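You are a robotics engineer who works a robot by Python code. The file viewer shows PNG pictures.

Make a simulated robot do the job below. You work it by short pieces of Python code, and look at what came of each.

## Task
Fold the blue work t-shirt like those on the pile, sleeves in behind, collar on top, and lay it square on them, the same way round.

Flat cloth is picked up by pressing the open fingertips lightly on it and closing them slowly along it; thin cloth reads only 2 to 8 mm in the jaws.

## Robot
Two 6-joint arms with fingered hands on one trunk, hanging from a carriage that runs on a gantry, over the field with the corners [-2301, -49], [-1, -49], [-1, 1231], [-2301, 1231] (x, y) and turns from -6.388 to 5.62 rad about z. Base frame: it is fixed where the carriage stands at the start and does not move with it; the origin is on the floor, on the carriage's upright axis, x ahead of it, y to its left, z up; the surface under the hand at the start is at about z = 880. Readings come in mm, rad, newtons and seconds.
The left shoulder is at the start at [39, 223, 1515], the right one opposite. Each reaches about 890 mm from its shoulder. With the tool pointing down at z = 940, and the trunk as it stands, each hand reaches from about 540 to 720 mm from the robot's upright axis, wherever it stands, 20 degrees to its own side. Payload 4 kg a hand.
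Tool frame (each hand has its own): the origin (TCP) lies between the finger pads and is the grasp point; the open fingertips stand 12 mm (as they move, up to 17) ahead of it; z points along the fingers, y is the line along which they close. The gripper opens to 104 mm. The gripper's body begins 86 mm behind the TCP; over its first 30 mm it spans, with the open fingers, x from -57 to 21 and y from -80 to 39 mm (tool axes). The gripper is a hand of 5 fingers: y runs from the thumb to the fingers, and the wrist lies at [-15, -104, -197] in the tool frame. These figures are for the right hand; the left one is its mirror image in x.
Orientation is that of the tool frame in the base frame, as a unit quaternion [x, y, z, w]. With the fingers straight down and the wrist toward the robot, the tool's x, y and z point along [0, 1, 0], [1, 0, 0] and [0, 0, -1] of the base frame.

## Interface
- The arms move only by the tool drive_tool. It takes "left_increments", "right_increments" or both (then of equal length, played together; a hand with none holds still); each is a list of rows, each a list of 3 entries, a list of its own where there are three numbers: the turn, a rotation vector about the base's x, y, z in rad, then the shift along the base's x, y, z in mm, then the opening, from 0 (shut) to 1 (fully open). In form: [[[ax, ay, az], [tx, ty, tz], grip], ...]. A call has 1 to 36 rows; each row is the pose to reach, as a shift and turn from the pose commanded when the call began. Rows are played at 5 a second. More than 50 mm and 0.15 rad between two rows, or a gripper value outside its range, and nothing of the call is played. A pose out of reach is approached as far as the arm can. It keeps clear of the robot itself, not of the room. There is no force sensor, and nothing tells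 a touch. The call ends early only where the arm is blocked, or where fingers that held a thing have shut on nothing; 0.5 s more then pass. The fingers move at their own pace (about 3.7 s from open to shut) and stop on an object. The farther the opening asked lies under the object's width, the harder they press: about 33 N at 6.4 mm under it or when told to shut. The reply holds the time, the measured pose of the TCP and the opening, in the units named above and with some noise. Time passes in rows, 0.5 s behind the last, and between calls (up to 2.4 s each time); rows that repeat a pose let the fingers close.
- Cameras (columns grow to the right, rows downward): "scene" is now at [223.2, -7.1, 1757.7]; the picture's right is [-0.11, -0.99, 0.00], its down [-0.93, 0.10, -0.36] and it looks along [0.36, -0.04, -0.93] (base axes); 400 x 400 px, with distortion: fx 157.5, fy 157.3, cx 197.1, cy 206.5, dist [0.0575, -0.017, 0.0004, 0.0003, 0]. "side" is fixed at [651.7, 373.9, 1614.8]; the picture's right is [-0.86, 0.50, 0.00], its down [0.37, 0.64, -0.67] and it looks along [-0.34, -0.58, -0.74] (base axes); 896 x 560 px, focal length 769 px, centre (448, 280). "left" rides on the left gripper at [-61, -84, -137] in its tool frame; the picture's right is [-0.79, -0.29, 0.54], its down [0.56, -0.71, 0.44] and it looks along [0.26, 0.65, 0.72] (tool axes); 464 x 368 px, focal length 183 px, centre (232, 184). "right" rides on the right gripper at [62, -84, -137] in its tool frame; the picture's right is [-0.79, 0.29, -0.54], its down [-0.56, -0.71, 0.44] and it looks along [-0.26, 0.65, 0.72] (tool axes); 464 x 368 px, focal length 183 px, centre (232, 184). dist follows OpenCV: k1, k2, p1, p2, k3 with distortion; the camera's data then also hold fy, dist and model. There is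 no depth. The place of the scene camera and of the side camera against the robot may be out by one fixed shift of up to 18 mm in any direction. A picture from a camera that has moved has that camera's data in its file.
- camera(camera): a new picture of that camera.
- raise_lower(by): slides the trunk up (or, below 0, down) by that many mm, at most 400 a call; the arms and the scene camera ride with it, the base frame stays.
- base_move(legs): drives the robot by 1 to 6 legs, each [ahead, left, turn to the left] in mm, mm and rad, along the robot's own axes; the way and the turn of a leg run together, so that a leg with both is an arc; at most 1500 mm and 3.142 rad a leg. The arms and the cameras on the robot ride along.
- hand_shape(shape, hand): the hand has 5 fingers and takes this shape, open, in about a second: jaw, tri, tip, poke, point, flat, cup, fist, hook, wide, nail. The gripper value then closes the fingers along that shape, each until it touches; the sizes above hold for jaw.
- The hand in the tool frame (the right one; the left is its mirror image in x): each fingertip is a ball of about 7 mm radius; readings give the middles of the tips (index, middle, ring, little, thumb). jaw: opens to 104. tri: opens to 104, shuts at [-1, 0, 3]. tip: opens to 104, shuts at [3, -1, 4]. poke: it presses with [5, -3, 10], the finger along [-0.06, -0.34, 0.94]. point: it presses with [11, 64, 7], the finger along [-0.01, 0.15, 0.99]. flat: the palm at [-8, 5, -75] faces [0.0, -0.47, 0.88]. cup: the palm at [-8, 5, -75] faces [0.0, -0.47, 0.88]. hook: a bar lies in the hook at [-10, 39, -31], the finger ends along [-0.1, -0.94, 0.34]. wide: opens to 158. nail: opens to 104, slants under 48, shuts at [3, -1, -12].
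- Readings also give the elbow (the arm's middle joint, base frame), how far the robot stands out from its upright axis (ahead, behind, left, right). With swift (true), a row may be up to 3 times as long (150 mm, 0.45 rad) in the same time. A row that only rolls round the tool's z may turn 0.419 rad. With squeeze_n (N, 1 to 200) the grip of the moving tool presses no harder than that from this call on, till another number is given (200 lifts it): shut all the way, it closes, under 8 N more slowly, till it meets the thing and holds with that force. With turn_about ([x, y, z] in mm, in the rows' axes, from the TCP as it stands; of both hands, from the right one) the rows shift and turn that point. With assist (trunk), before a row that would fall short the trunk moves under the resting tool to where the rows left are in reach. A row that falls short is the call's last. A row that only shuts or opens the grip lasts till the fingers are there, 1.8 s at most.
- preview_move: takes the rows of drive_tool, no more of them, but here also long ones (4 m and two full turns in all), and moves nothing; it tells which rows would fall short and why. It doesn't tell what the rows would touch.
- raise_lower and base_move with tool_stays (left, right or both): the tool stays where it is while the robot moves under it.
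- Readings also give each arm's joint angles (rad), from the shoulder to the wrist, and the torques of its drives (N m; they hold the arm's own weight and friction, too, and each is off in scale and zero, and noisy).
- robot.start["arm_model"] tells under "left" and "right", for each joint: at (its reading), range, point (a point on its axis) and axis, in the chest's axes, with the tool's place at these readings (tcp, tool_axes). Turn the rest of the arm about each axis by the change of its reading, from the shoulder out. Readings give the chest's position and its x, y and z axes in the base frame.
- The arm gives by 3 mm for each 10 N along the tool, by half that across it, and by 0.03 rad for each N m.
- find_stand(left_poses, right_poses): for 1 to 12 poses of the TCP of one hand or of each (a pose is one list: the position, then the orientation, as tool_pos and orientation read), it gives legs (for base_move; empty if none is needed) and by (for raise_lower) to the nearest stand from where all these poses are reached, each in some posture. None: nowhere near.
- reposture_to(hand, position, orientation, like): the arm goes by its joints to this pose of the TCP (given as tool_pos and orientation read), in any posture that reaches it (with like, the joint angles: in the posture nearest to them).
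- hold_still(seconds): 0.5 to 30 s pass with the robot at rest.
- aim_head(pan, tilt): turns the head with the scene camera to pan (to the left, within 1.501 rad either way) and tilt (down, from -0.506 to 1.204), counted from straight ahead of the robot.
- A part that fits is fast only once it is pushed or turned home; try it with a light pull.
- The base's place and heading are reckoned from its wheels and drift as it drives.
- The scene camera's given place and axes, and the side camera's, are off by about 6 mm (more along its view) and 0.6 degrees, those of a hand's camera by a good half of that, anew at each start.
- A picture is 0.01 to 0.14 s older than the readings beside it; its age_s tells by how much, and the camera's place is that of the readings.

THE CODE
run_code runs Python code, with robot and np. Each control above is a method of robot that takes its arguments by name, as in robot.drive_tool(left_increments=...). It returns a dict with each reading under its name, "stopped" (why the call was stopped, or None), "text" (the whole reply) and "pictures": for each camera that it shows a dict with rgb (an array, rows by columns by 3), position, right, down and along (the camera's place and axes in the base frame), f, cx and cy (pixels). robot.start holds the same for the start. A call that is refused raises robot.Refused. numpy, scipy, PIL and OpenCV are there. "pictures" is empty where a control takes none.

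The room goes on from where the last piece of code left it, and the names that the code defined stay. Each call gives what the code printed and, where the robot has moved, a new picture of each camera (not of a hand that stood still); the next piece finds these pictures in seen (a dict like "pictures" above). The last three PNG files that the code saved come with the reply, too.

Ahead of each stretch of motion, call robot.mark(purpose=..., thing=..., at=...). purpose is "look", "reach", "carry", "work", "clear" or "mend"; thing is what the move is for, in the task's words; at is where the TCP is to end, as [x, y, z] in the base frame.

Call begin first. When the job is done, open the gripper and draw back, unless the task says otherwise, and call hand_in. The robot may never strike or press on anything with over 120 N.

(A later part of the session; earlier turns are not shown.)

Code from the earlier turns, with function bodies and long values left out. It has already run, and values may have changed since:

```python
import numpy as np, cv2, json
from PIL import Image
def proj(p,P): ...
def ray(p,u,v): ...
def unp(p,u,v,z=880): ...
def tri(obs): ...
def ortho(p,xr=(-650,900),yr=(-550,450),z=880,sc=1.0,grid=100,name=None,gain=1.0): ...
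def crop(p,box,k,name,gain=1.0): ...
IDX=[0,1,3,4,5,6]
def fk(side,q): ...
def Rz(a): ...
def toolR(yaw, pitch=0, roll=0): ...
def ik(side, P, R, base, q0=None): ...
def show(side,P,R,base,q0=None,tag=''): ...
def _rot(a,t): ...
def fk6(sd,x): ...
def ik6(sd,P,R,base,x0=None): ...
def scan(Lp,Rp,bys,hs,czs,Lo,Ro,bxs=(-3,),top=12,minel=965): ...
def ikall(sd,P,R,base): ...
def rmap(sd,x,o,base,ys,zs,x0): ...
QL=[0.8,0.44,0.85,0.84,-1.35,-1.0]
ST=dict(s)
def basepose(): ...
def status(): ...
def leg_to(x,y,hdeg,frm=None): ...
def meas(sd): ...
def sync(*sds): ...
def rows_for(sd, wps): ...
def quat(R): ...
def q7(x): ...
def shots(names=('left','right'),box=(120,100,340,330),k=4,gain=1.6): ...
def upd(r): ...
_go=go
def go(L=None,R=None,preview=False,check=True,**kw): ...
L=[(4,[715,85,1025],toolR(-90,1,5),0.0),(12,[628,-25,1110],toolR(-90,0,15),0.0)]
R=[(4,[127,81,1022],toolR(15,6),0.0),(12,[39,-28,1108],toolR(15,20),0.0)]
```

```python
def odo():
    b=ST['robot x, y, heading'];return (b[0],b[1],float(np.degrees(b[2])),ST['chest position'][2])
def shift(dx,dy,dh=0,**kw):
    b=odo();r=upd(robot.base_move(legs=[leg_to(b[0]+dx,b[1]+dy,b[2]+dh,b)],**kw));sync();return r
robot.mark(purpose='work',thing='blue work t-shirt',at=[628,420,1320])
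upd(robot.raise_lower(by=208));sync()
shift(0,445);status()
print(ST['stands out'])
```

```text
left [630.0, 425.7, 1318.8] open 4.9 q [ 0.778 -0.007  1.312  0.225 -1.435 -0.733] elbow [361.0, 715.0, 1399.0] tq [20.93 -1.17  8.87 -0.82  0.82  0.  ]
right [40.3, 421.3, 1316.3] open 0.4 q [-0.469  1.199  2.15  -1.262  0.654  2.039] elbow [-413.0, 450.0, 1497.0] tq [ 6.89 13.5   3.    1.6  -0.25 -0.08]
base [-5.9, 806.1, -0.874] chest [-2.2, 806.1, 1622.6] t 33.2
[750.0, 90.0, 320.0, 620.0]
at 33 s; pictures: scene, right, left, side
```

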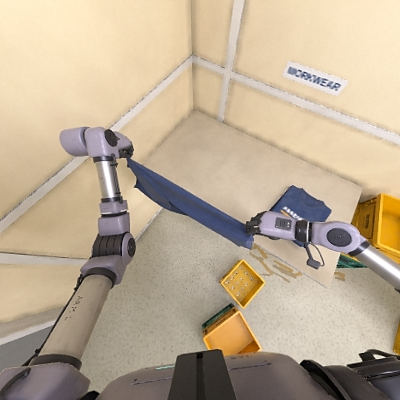

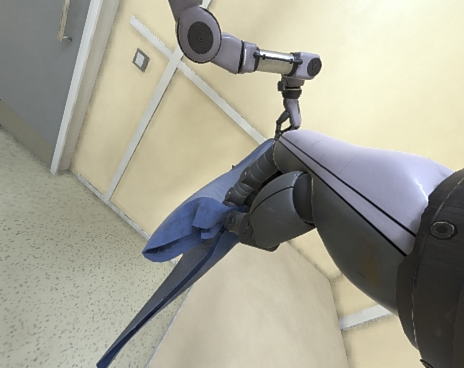

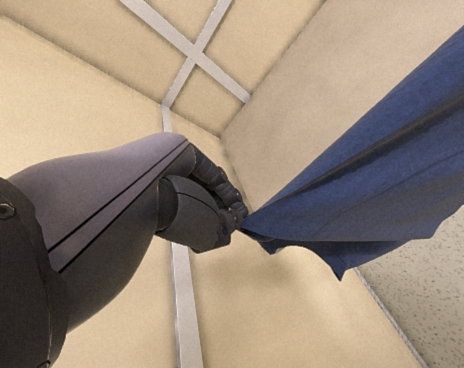

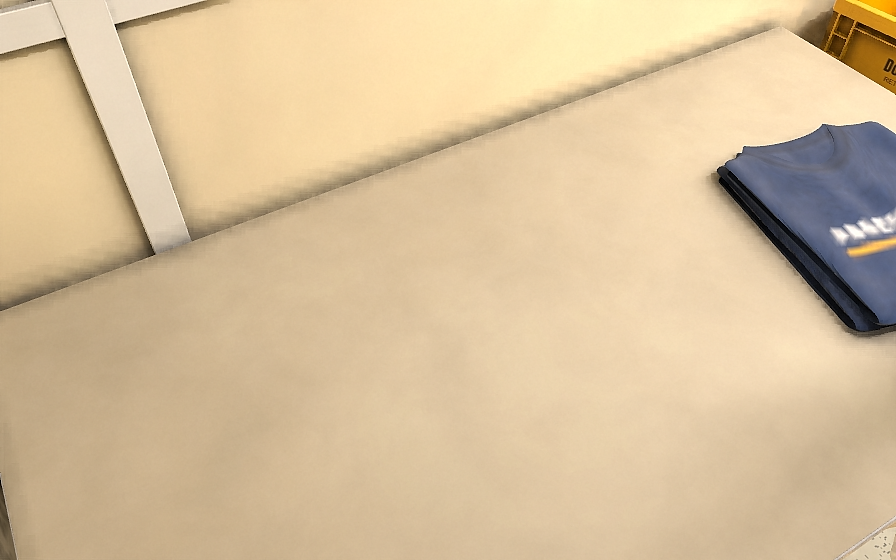

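```python
def overlay(p,lines,name,box=None,k=3,gain=1.4):
    im=np.clip(p['rgb'].astype(float)*gain,0,255).astype(np.uint8)
    box=box or (0,0,im.shape[1],im.shape[0])
    im=im[box[1]:box[3],box[0]:box[2]]
    im=np.ascontiguousarray(np.array(Image.fromarray(im).resize((im.shape[1]*k,im.shape[0]*k),Image.LANCZOS)))
    for ln,col in lines:
        ln=np.array(ln,float);pts=np.vstack([np.linspace(ln[i],ln[i+1],20) for i in range(len(ln)-1)])
        uv=(proj(p,pts)-box[:2])*k;uv=uv[np.isfinite(uv).all(1)]
        if len(uv): cv2.polylines(im,[np.round(uv).astype(np.int32)],False,col,1)
    if name:Image.fromarray(im).save(name)
    return im
pl,pr=meas('left')[0],meas('right')[0]
d=np.array([0,0,-8])
lines=[([pl+d,pr+d],(255,0,0)),([pl+d*6,pr+d*6],(0,255,0))]
overlay(seen['scene'],lines,'c1.png',(100,120,300,280),6,1.8)
overlay(seen['left'],lines,'c2.png',(200,0,464,368),3,1.6)
overlay(seen['right'],lines,'c3.png',(50,80,330,368),4,1.4)
```

```text
at 33 s; pictures: c1.png, c2.png, c3.png
```

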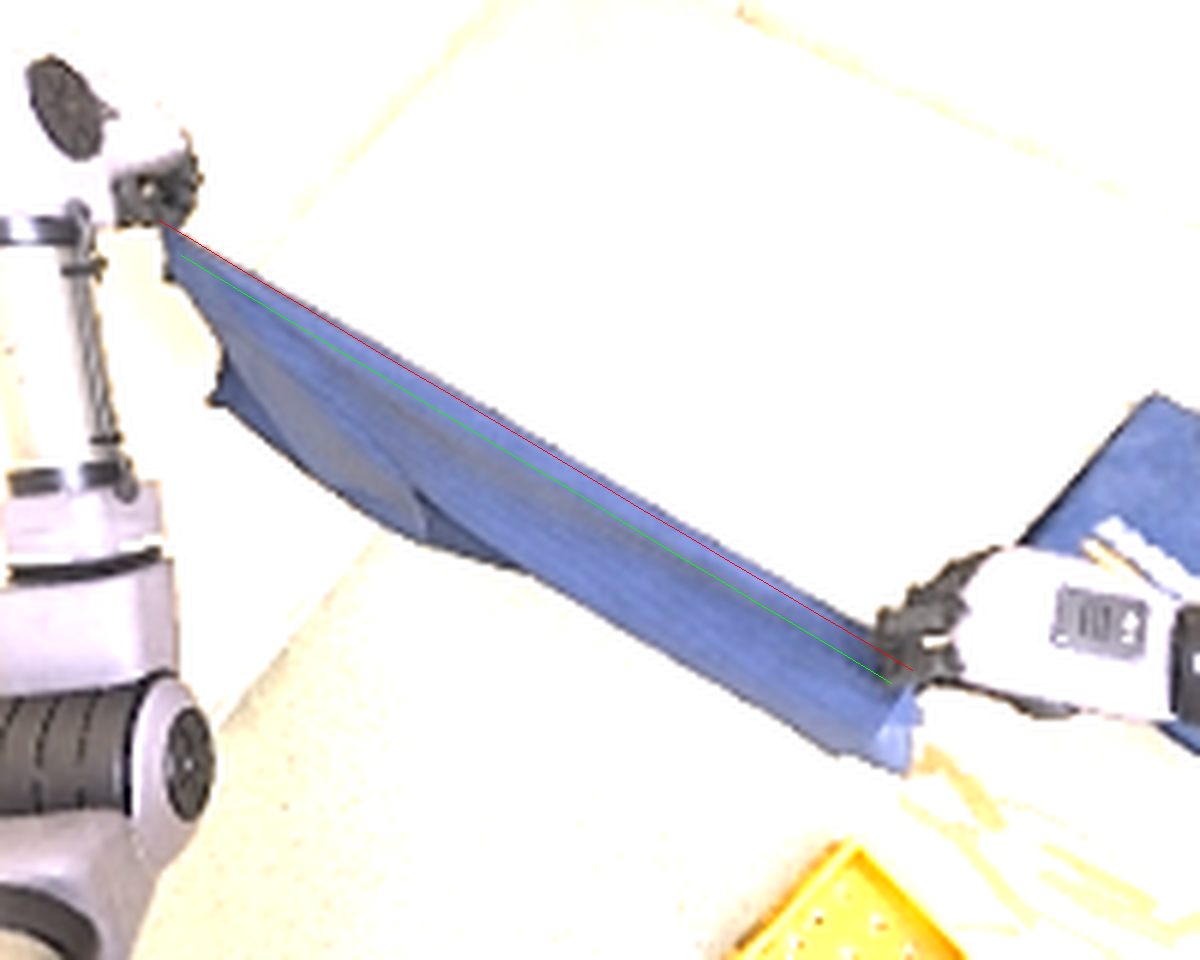

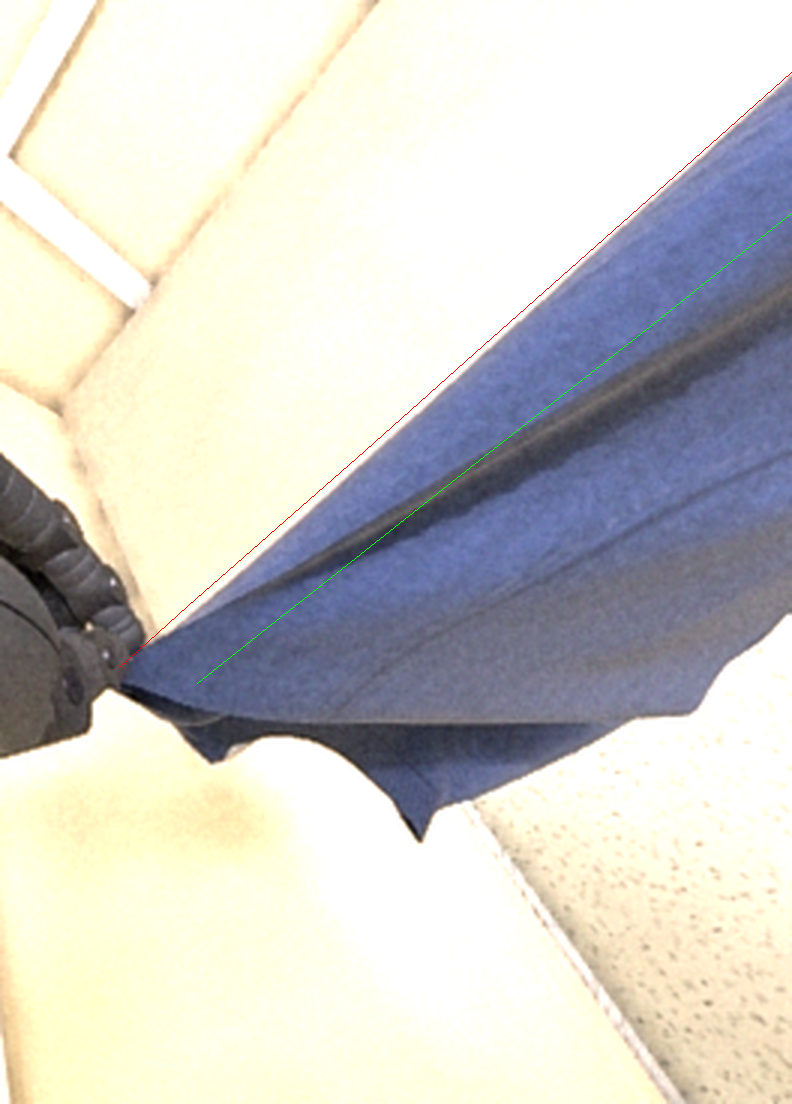

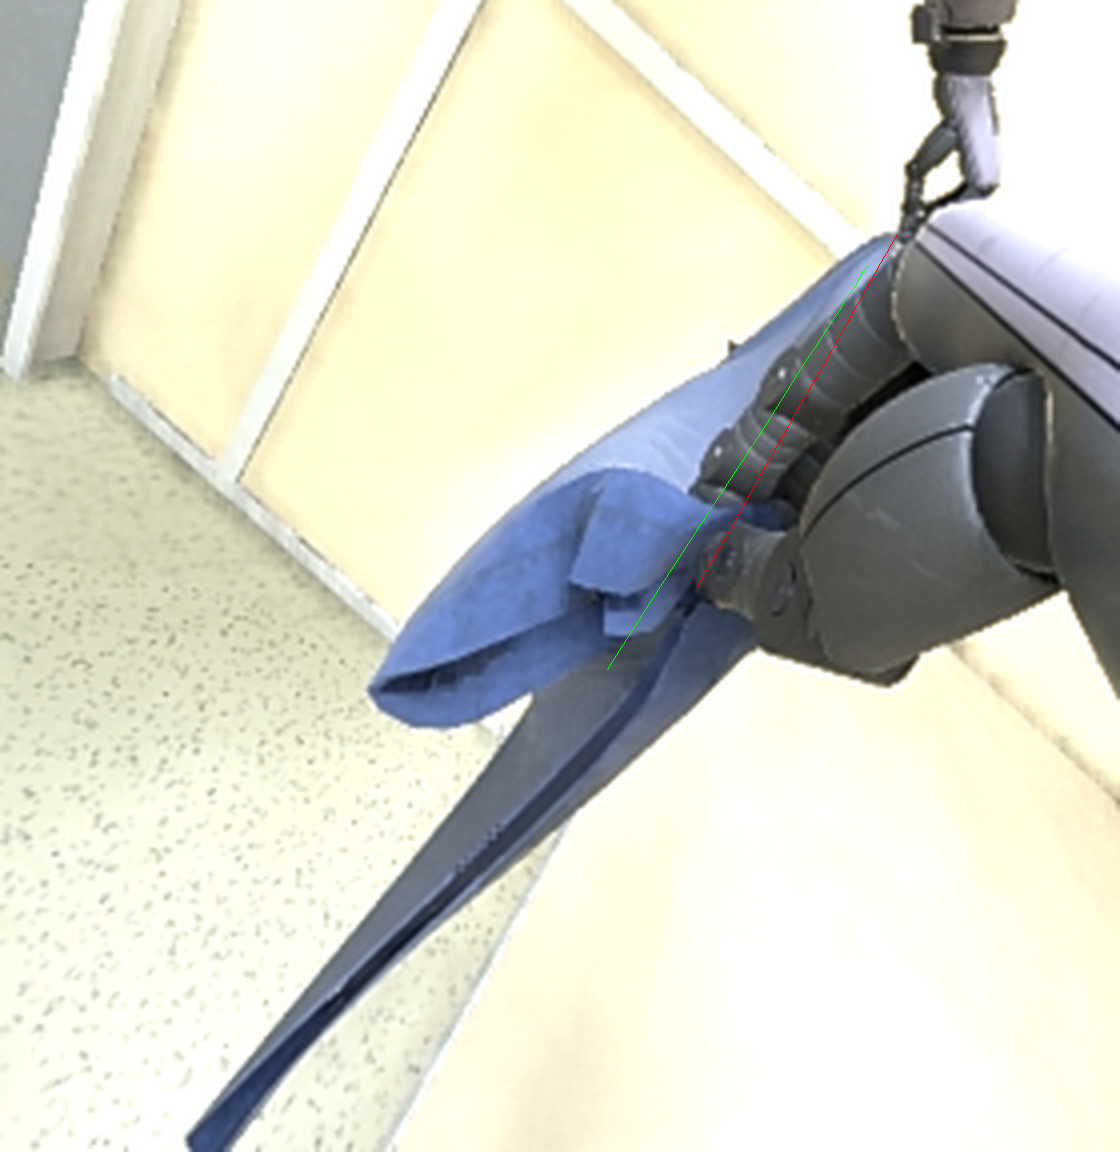

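```python
for cz in (1360,1390):
    for rl in (15,25):
        x,n,m,W=ik6('left',[630,-212,900],toolR(-90,0,rl),(-2.5,235,-50.1,cz),QL);print(cz,rl,x.round(2),round(n,1),W[2].round())
    for o in ((15,20,0),(15,20,20),(15,10,20)):
        x,n,m,W=ik6('right',[41,-215,900],toolR(*o),(-2.5,235,-50.1,cz),[-0.46,1.2,2.15,-1.26,0.66,2.04]);print('R',cz,o,x.round(2),round(n,1),W[2].round())
robot.mark(purpose='work',thing='blue work t-shirt',at=[630,-140,1070])
upd(robot.raise_lower(by=-245));sync()
shift(0,-565);status()
```

```text
1360 15 [ 1.06 -0.07  0.25  0.27 -0.67 -0.89] 0.3 [ 378.   90. 1220.]
1360 25 [ 0.85 -0.12  0.6   0.01 -0.69 -0.79] 0.0 [ 341.  109. 1158.]
R 1360 (15, 20, 0) [-0.22  0.64  1.59 -1.47  1.09  1.63] 0.0 [-326.  -47. 1085.]
R 1360 (15, 20, 20) [-0.05  0.59  1.38 -1.48  1.37  1.85] 0.0 [-284.  -72. 1072.]
R 1360 (15, 10, 20) [ 0.01  0.58  1.43 -1.68  1.46  1.98] 0.0 [-271.  -84. 1072.]
1390 15 [ 0.98 -0.07  0.33  0.25 -0.67 -0.87] 31.8 [ 344.  128. 1169.]
1390 25 [ 0.97 -0.11  0.27  0.04 -0.48 -0.8 ] 0.1 [ 356.   93. 1221.]
R 1390 (15, 20, 0) [-0.21  0.58  1.5  -1.49  1.1   1.55] 0.0 [-312.  -38. 1103.]
R 1390 (15, 20, 20) [-0.04  0.54  1.28 -1.51  1.38  1.76] 0.0 [-272.  -67. 1094.]
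R 1390 (15, 10, 20) [ 0.01  0.54  1.34 -1.71  1.45  1.9 ] 0.0 [-261.  -78. 1094.]
left [636.5, -138.6, 1073.6] open 4.7 q [ 0.778 -0.007  1.312  0.223 -1.435 -0.733] elbow [364.0, 147.0, 1154.0] tq [20.4  -0.96  8.8  -0.65  0.92  0.02]
right [46.9, -150.3, 1071.3] open 0.4 q [-0.471  1.201  2.15  -1.26   0.653  2.037] elbow [-407.0, -128.0, 1253.0] tq [ 5.76 14.52  3.04  1.53 -0.32 -0.01]
base [1.0, 235.7, -0.861] chest [-0.6, 233.7, 1377.5] t 40.9
at 41 s; pictures: scene, right, left, side
```

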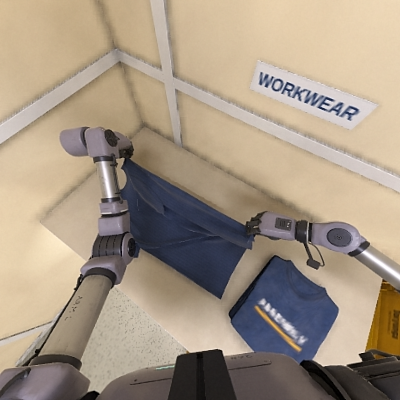

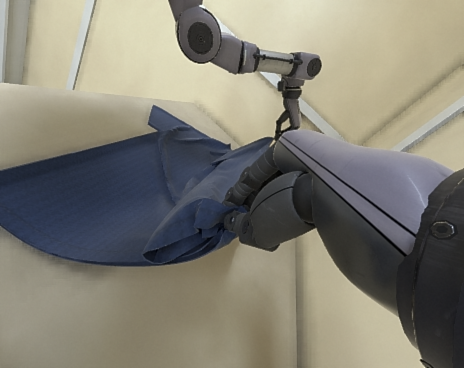

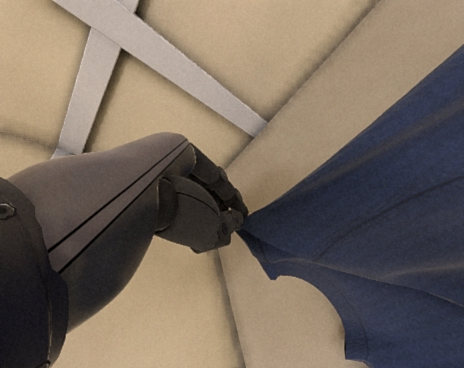

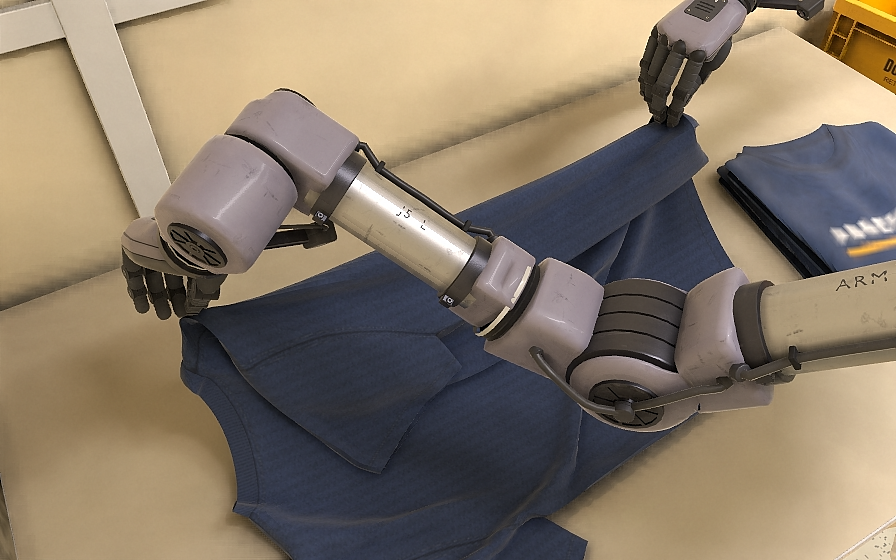

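```python
def two(name='o1.png',xr=(-150,800),yr=(-400,400),sc=1.1,z=883,gain=1.5,cams=('scene','side'),src=None,grid=50):
    src=src or {k:robot.camera(camera=k)['pictures'][k] for k in cams}
    Image.fromarray(np.hstack([ortho(src[k],xr=xr,yr=yr,sc=sc,z=z,gain=gain,grid=grid) for k in cams])).save(name);return src
src=two()
crop(seen['right'],(0,60,300,300),4,'c1.png',1.5)
```

```text
at 41 s; pictures: o1.png, c1.png
```

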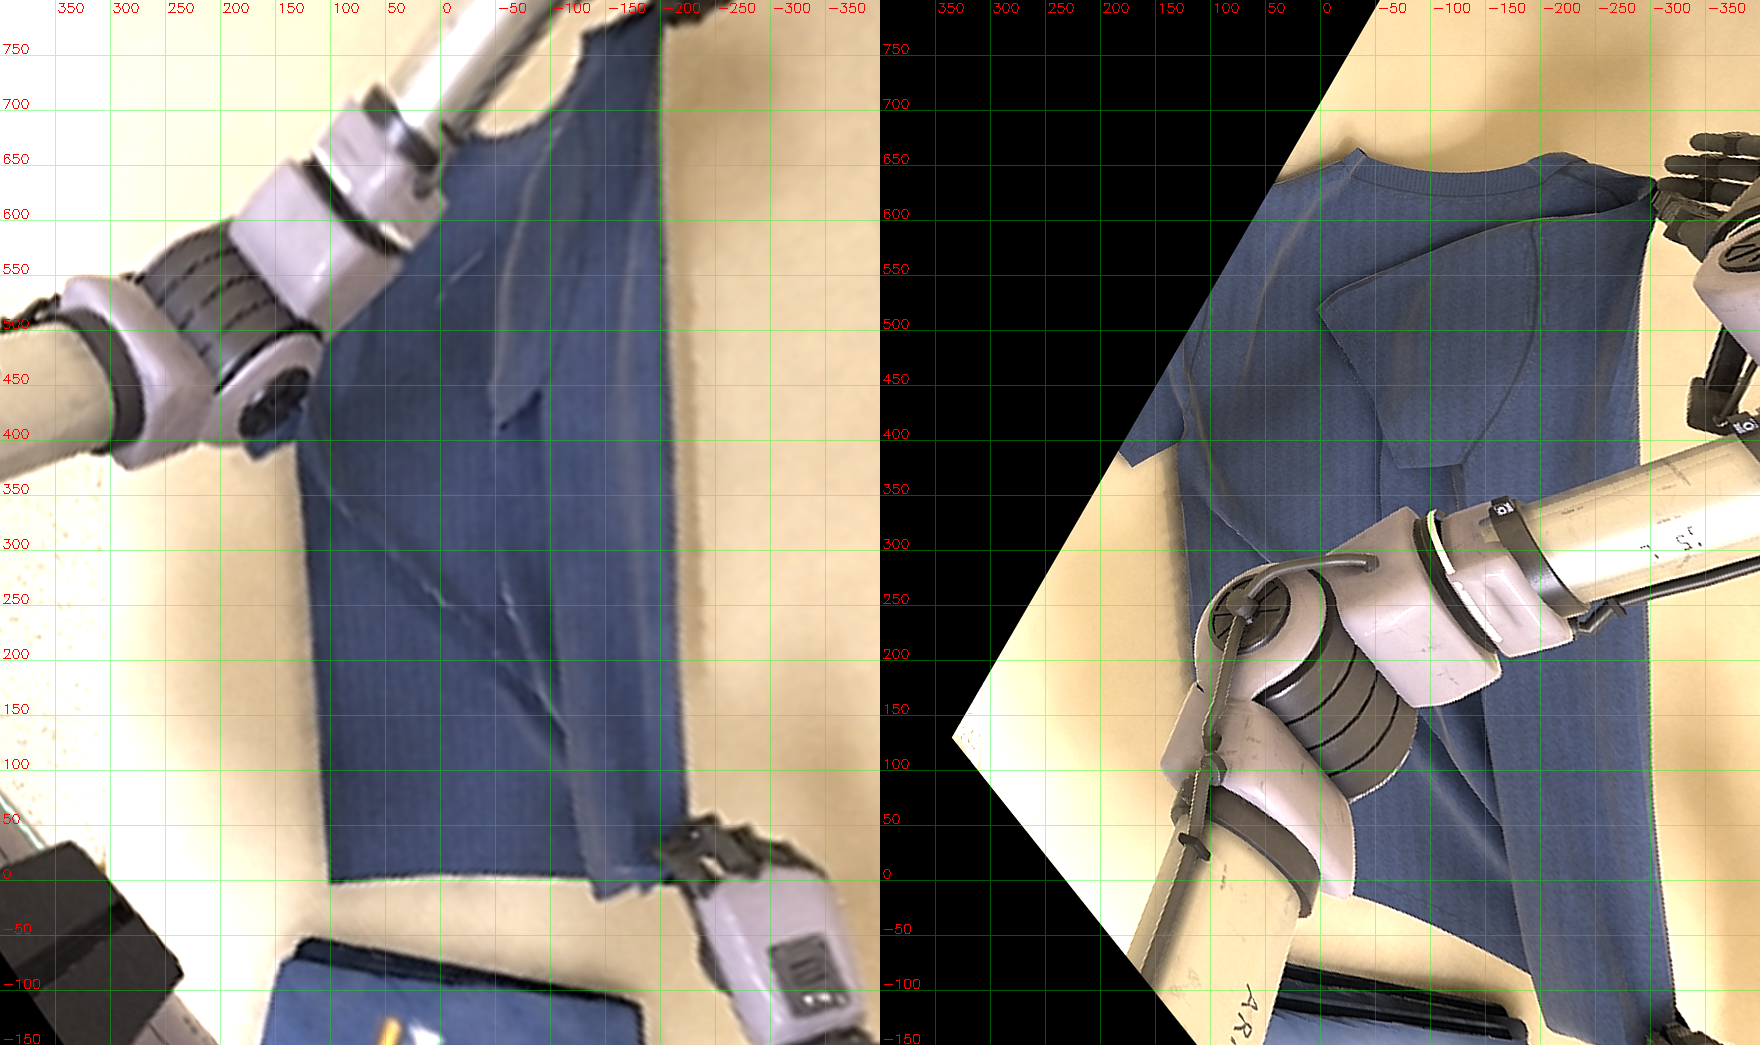

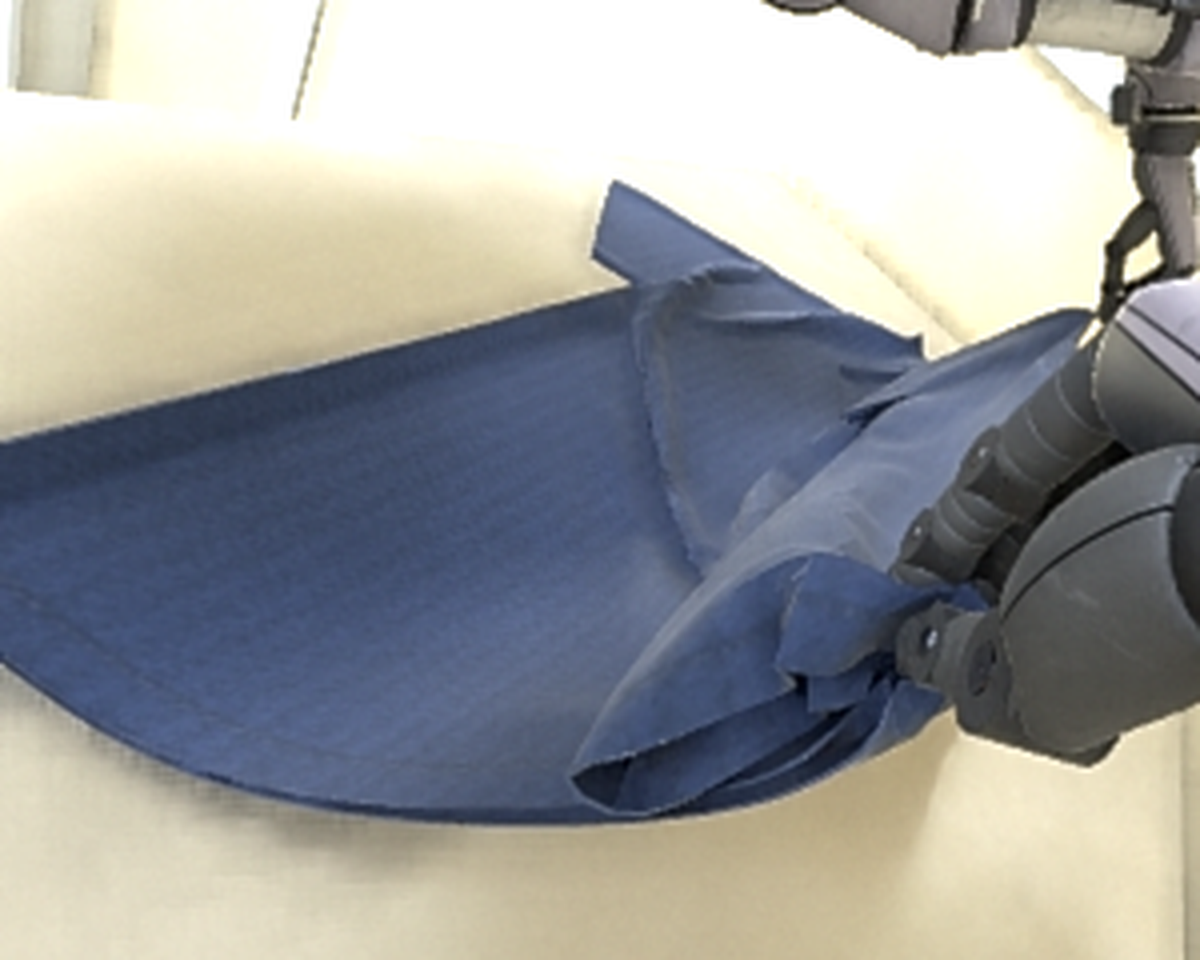

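```python
bb=(-3,155,-49.3,1377.5)
qr=np.array(ST['right_joint angles'])[IDX]
for o in ((15,20,0),(8,15,0),(5,10,0)):
    x,n,m,W=ik6('right',[42,-285,902],toolR(*o),bb,qr);print('R',o,x.round(2),round(n,1),W[2:].round().tolist())
x,n,m,W=ik6('left',[634,-278,902],toolR(-90,0,18),bb,QL);print('L',x.round(2),round(n,1),W[2:].round().tolist())
robot.mark(purpose='work',thing='blue work t-shirt',at=[634,-262,903])
shift(-3,-80,tool_stays='both');status()
```

```text
R (15, 20, 0) [-0.26  0.62  1.58 -1.47  1.06  1.6 ] 0.0 [[-326.0, -120.0, 1100.0], [-280.0, -199.0, 1051.0], [-114.0, -342.0, 1052.0], [-70.0, -330.0, 1022.0]]
R (8, 15, 0) [-0.3   0.65  1.68 -1.61  0.94  1.81] 0.0 [[-337.0, -117.0, 1106.0], [-285.0, -195.0, 1062.0], [-106.0, -321.0, 1065.0], [-64.0, -315.0, 1032.0]]
R (5, 10, 0) [-0.29  0.66  1.74 -1.77  0.95  2.  ] 0.0 [[-337.0, -121.0, 1108.0], [-281.0, -199.0, 1068.0], [-93.0, -312.0, 1078.0], [-53.0, -308.0, 1041.0]]
L [ 0.96 -0.08  0.39  0.21 -0.68 -0.89] 0.2 [[366.0, 26.0, 1206.0], [419.0, -47.0, 1155.0], [587.0, -173.0, 1094.0], [601.0, -207.0, 1053.0]]
left [637.5, -136.4, 1073.3] open 4.7 q [ 0.614  0.141  1.604  0.37  -1.56  -0.702] elbow [374.0, 133.0, 1117.0] tq [17.93  1.53  8.72 -0.52  0.93  0.06]
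right [47.9, -148.6, 1071.4] open 0.4 q [-0.56   1.148  2.36  -1.59   0.597  2.327] elbow [-416.0, -187.0, 1242.1] tq [ 4.2  11.24  3.68  1.56 -0.63 -0.05]
base [-4.7, 153.4, -0.864] chest [-2.8, 155.4, 1377.4] t 43.5
at 44 s; pictures: scene, side
```

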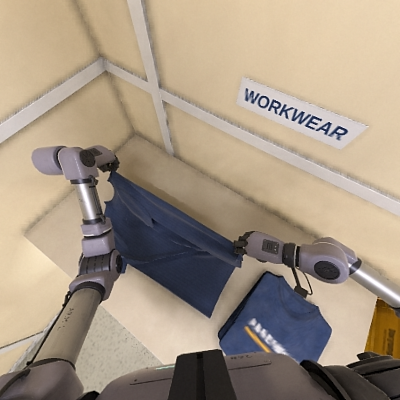

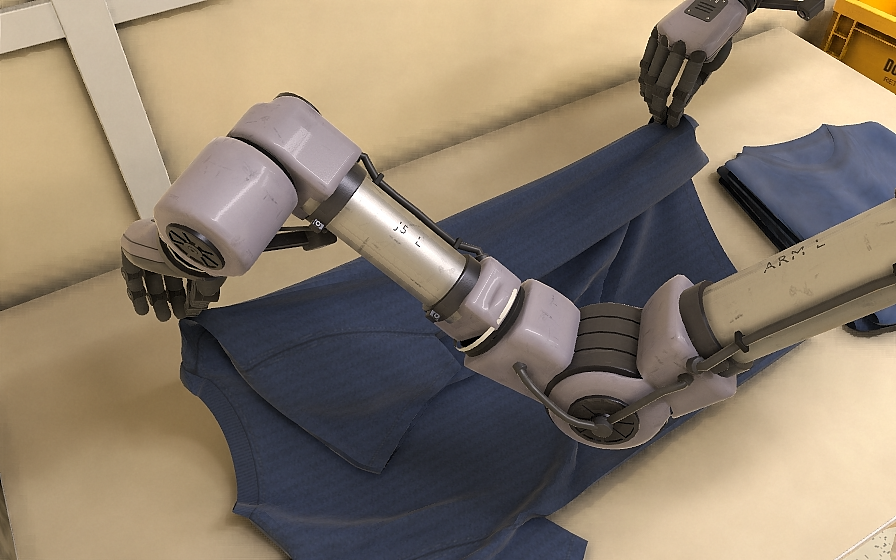

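```python
robot.mark(purpose='work',thing='blue work t-shirt',at=[649,-258,905])
L=[(5,[643,-203,990],toolR(-90,0,17),0.0),(9,[648,-244,932],None,0.0),(12,[649,-258,905],toolR(-90,0,20),0.0)]
R=[(5,[54,-220,990],toolR(12,18),0.0),(9,[59,-264,932],None,0.0),(12,[60,-279,905],toolR(8,15),0.0)]
go(L,R);status()
src=two()
shots(box=(100,100,340,368),k=3)
```

```text
left cmd [ 649. -258.  905.] meas-cmd [-0.2 -0.1  0. ] rot err [0.002 0.005 0.002] open 4.7
right cmd [  60. -279.  905.] meas-cmd [ 0.2 -0.6  0.3] rot err [-0.    -0.001  0.003] open 0.4
left [648.8, -258.1, 905.0] open 4.7 q [ 0.864 -0.049  0.586  0.201 -0.761 -0.892] elbow [363.0, 45.0, 1177.0] tq [22.24 -1.56  9.33 -0.71  1.03 -0.04]
right [60.2, -279.6, 905.3] open 0.4 q [-0.262  0.599  1.695 -1.686  0.976  1.859] elbow [-322.0, -113.0, 1095.0] tq [ 6.83 11.62  5.    1.5  -0.37 -0.08]
base [-4.7, 153.3, -0.864] chest [-2.6, 155.1, 1377.5] t 46.9
at 47 s; pictures: scene, right, left, side, o1.png, hands.png
```

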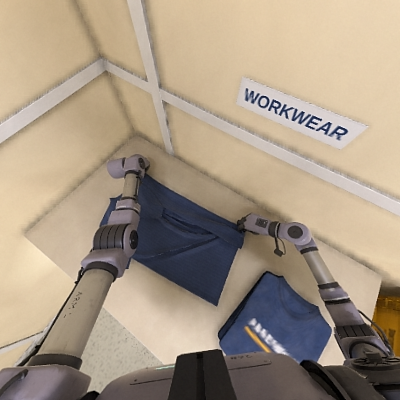

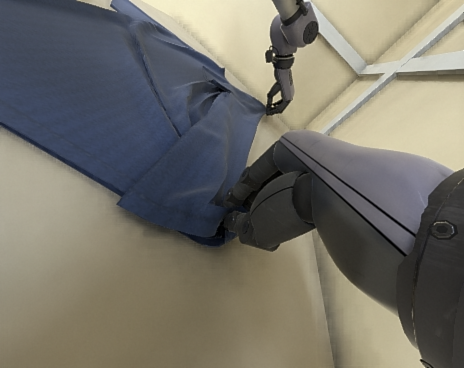

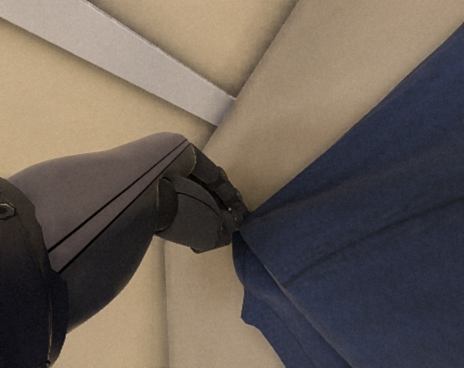

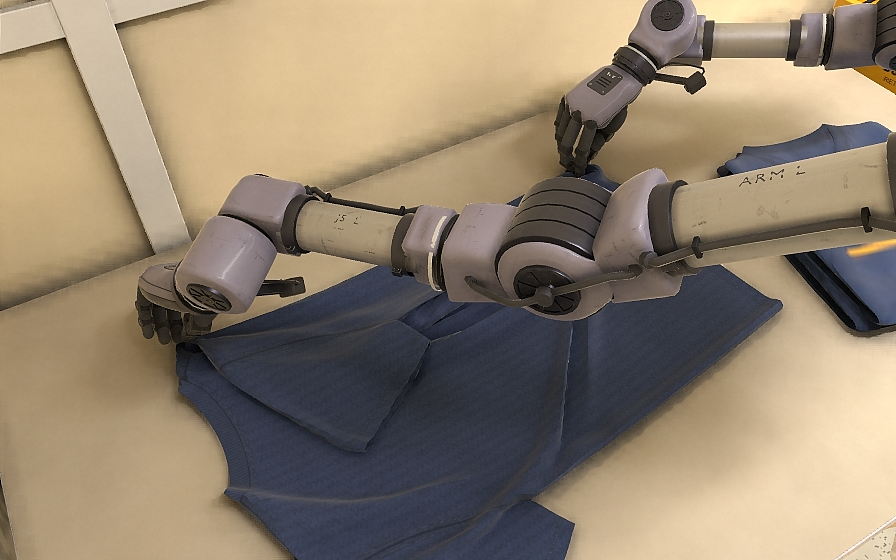

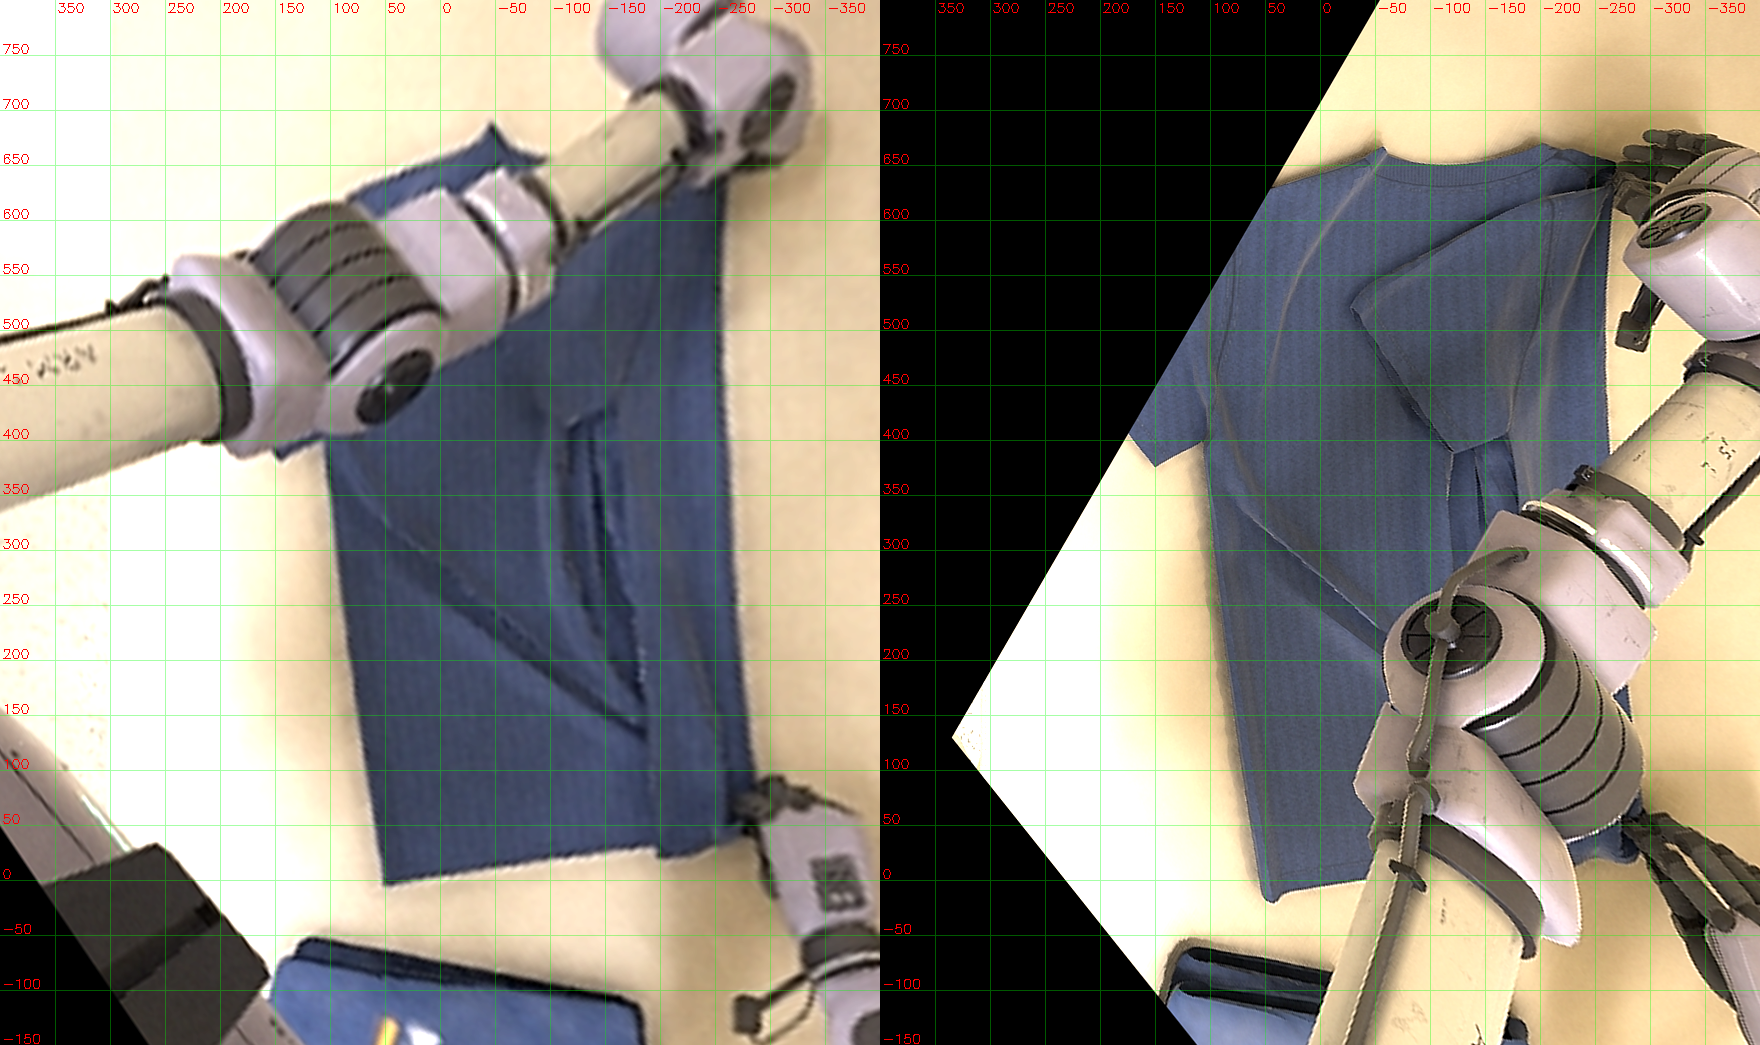

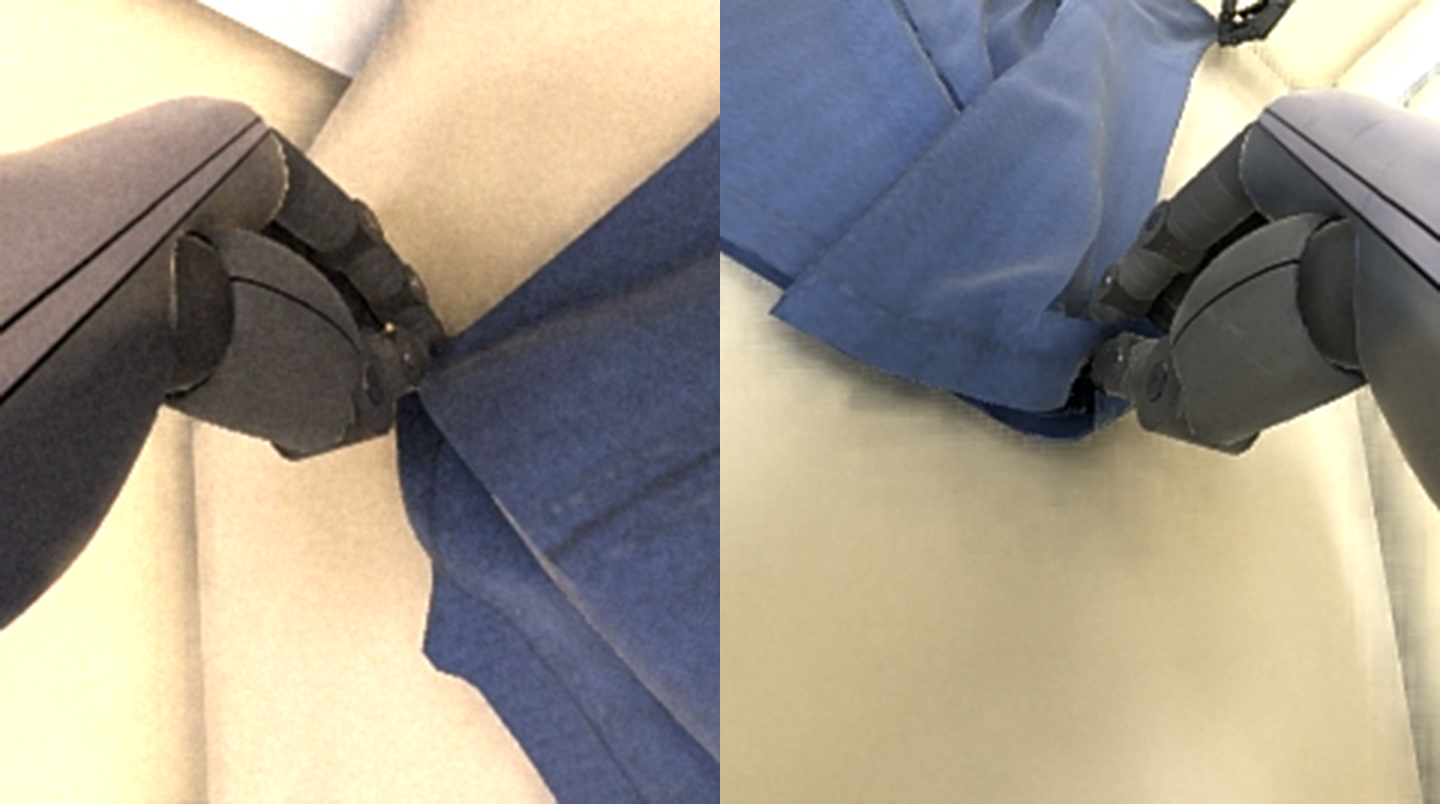

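```python
robot.mark(purpose='clear',thing='blue work t-shirt',at=[630,-250,1010])
L=[(2,[650,-260,903],None,0.1),(8,[652,-272,905],None,0.45),(11,[650,-274,945],None,0.55),(15,[625,-245,1010],toolR(-90,0,10),0.55)]
R=[(2,[59,-281,903],None,0.1),(8,[44,-287,905],None,0.45),(11,[38,-290,945],None,0.55),(15,[40,-255,1010],toolR(5,10),0.55)]
go(L,R);status()
src=two()
```

```text
left cmd [ 625. -245. 1010.] meas-cmd [-0.5  0.3  0.1] rot err [-0.  0. -0.] open 56.7
right cmd [  40. -255. 1010.] meas-cmd [0.2 0.  0.1] rot err [-0.002  0.004 -0.004] open 56.3
left [624.5, -244.7, 1010.1] open 56.7 q [ 0.808 -0.026  1.065  0.278 -1.274 -0.752] elbow [361.0, 59.0, 1162.0] tq [21.28 -1.82  9.34 -0.45  0.76  0.  ]
right [40.2, -255.0, 1010.1] open 56.3 q [-0.353  0.984  2.091 -1.74   0.846  2.419] elbow [-388.0, -179.0, 1188.0] tq [ 7.09 13.07  3.91  1.7  -0.58 -0.1 ]
base [-4.7, 153.3, -0.864] chest [-2.8, 154.9, 1377.4] t 50.7
at 51 s; pictures: scene, right, left, side, o1.png
```

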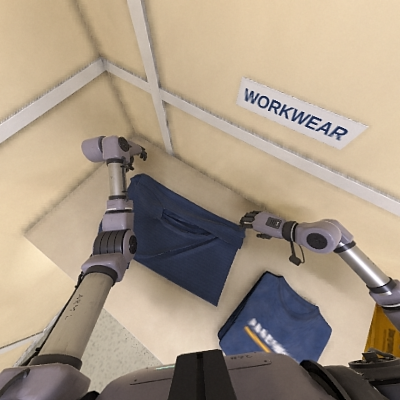

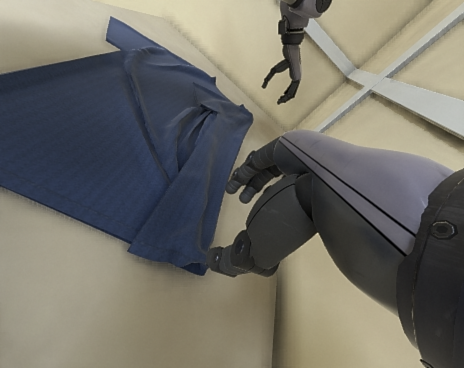

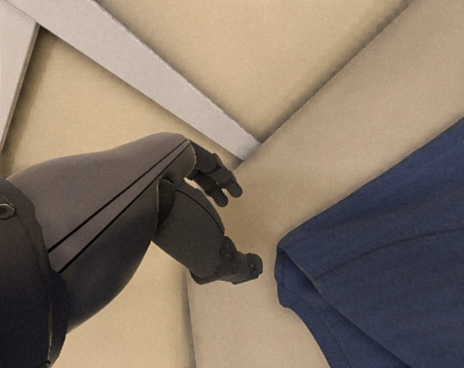

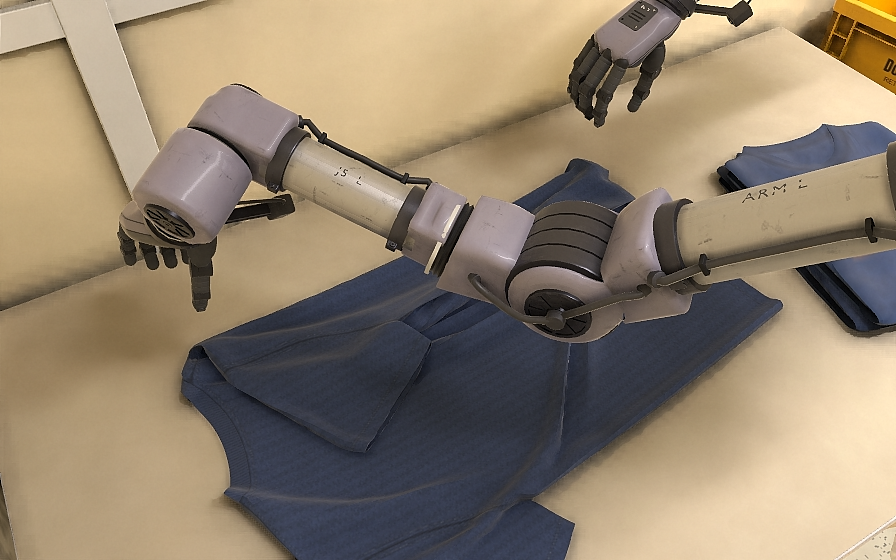

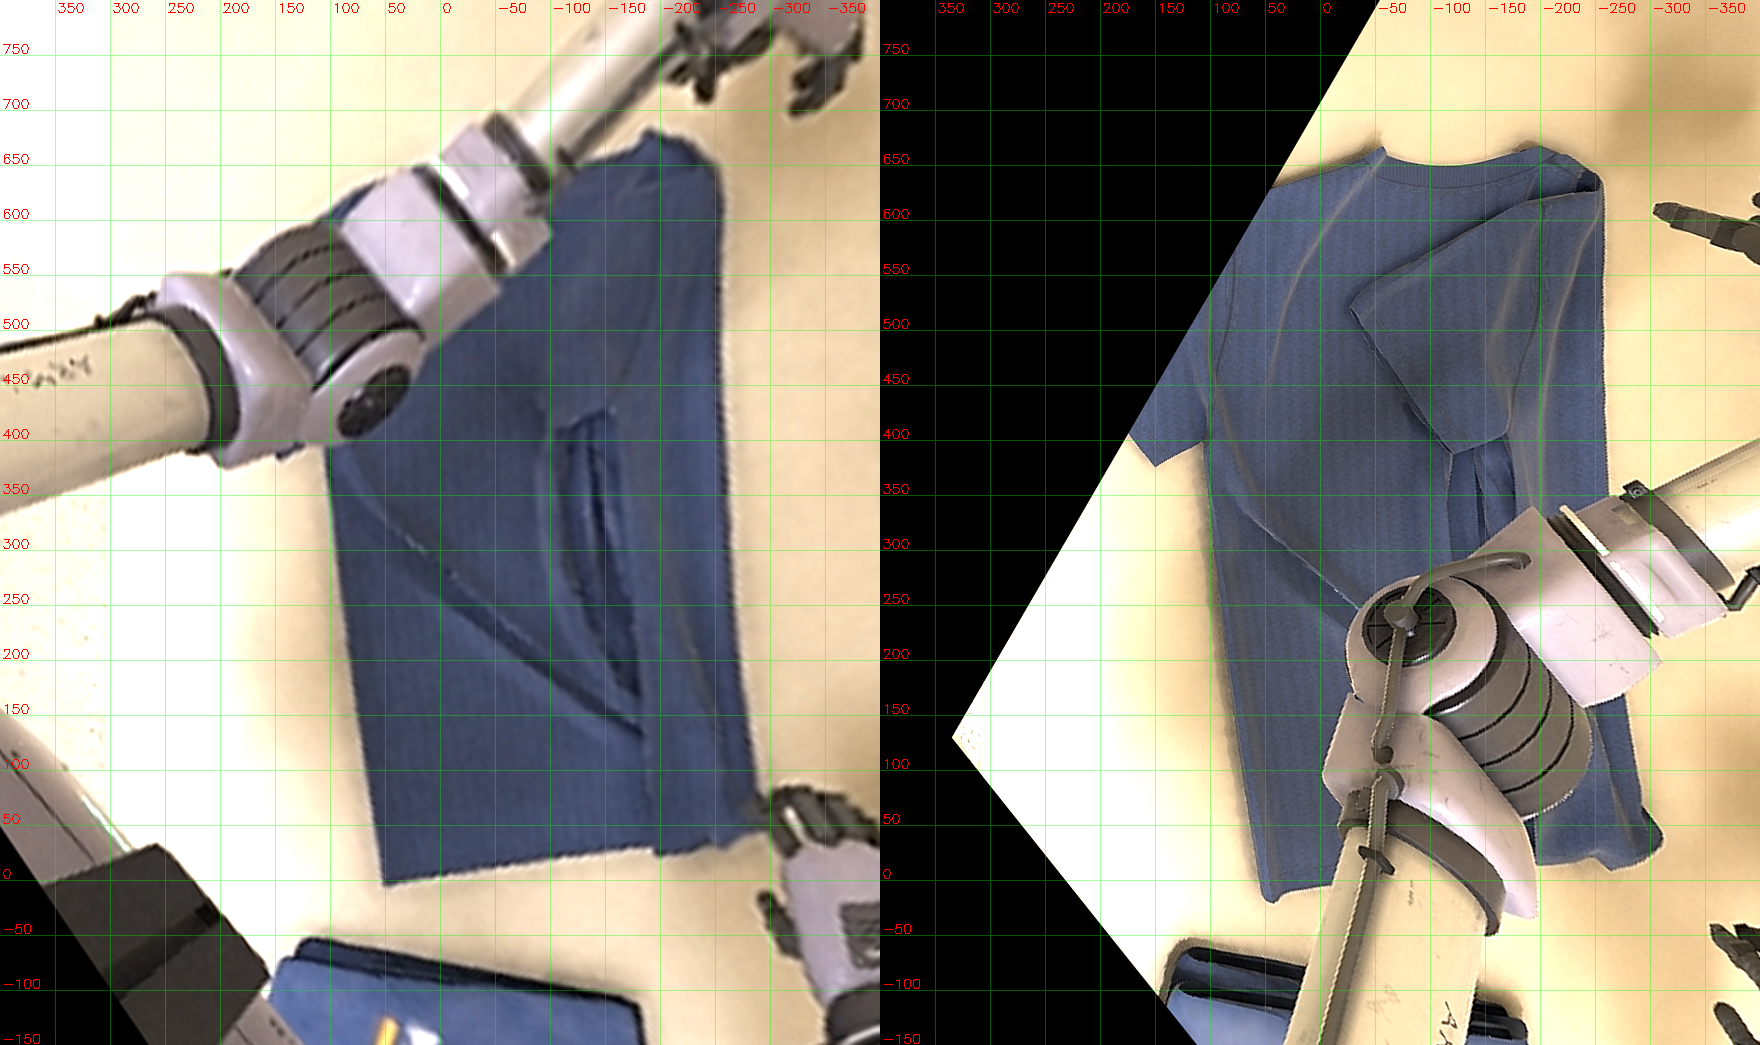

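```python
P4=dict(seen)
crop(P4['right'],(60,0,280,290),5,'c1.png',1.6)
crop(P4['side'],(150,230,620,560),3,'c2.png',1.9)
ortho(P4['right'],xr=(-50,750),yr=(-350,250),sc=1.5,z=885,gain=1.6,grid=50,name='c3.png');
```

```text
at 51 s; pictures: c1.png, c2.png, c3.png
```

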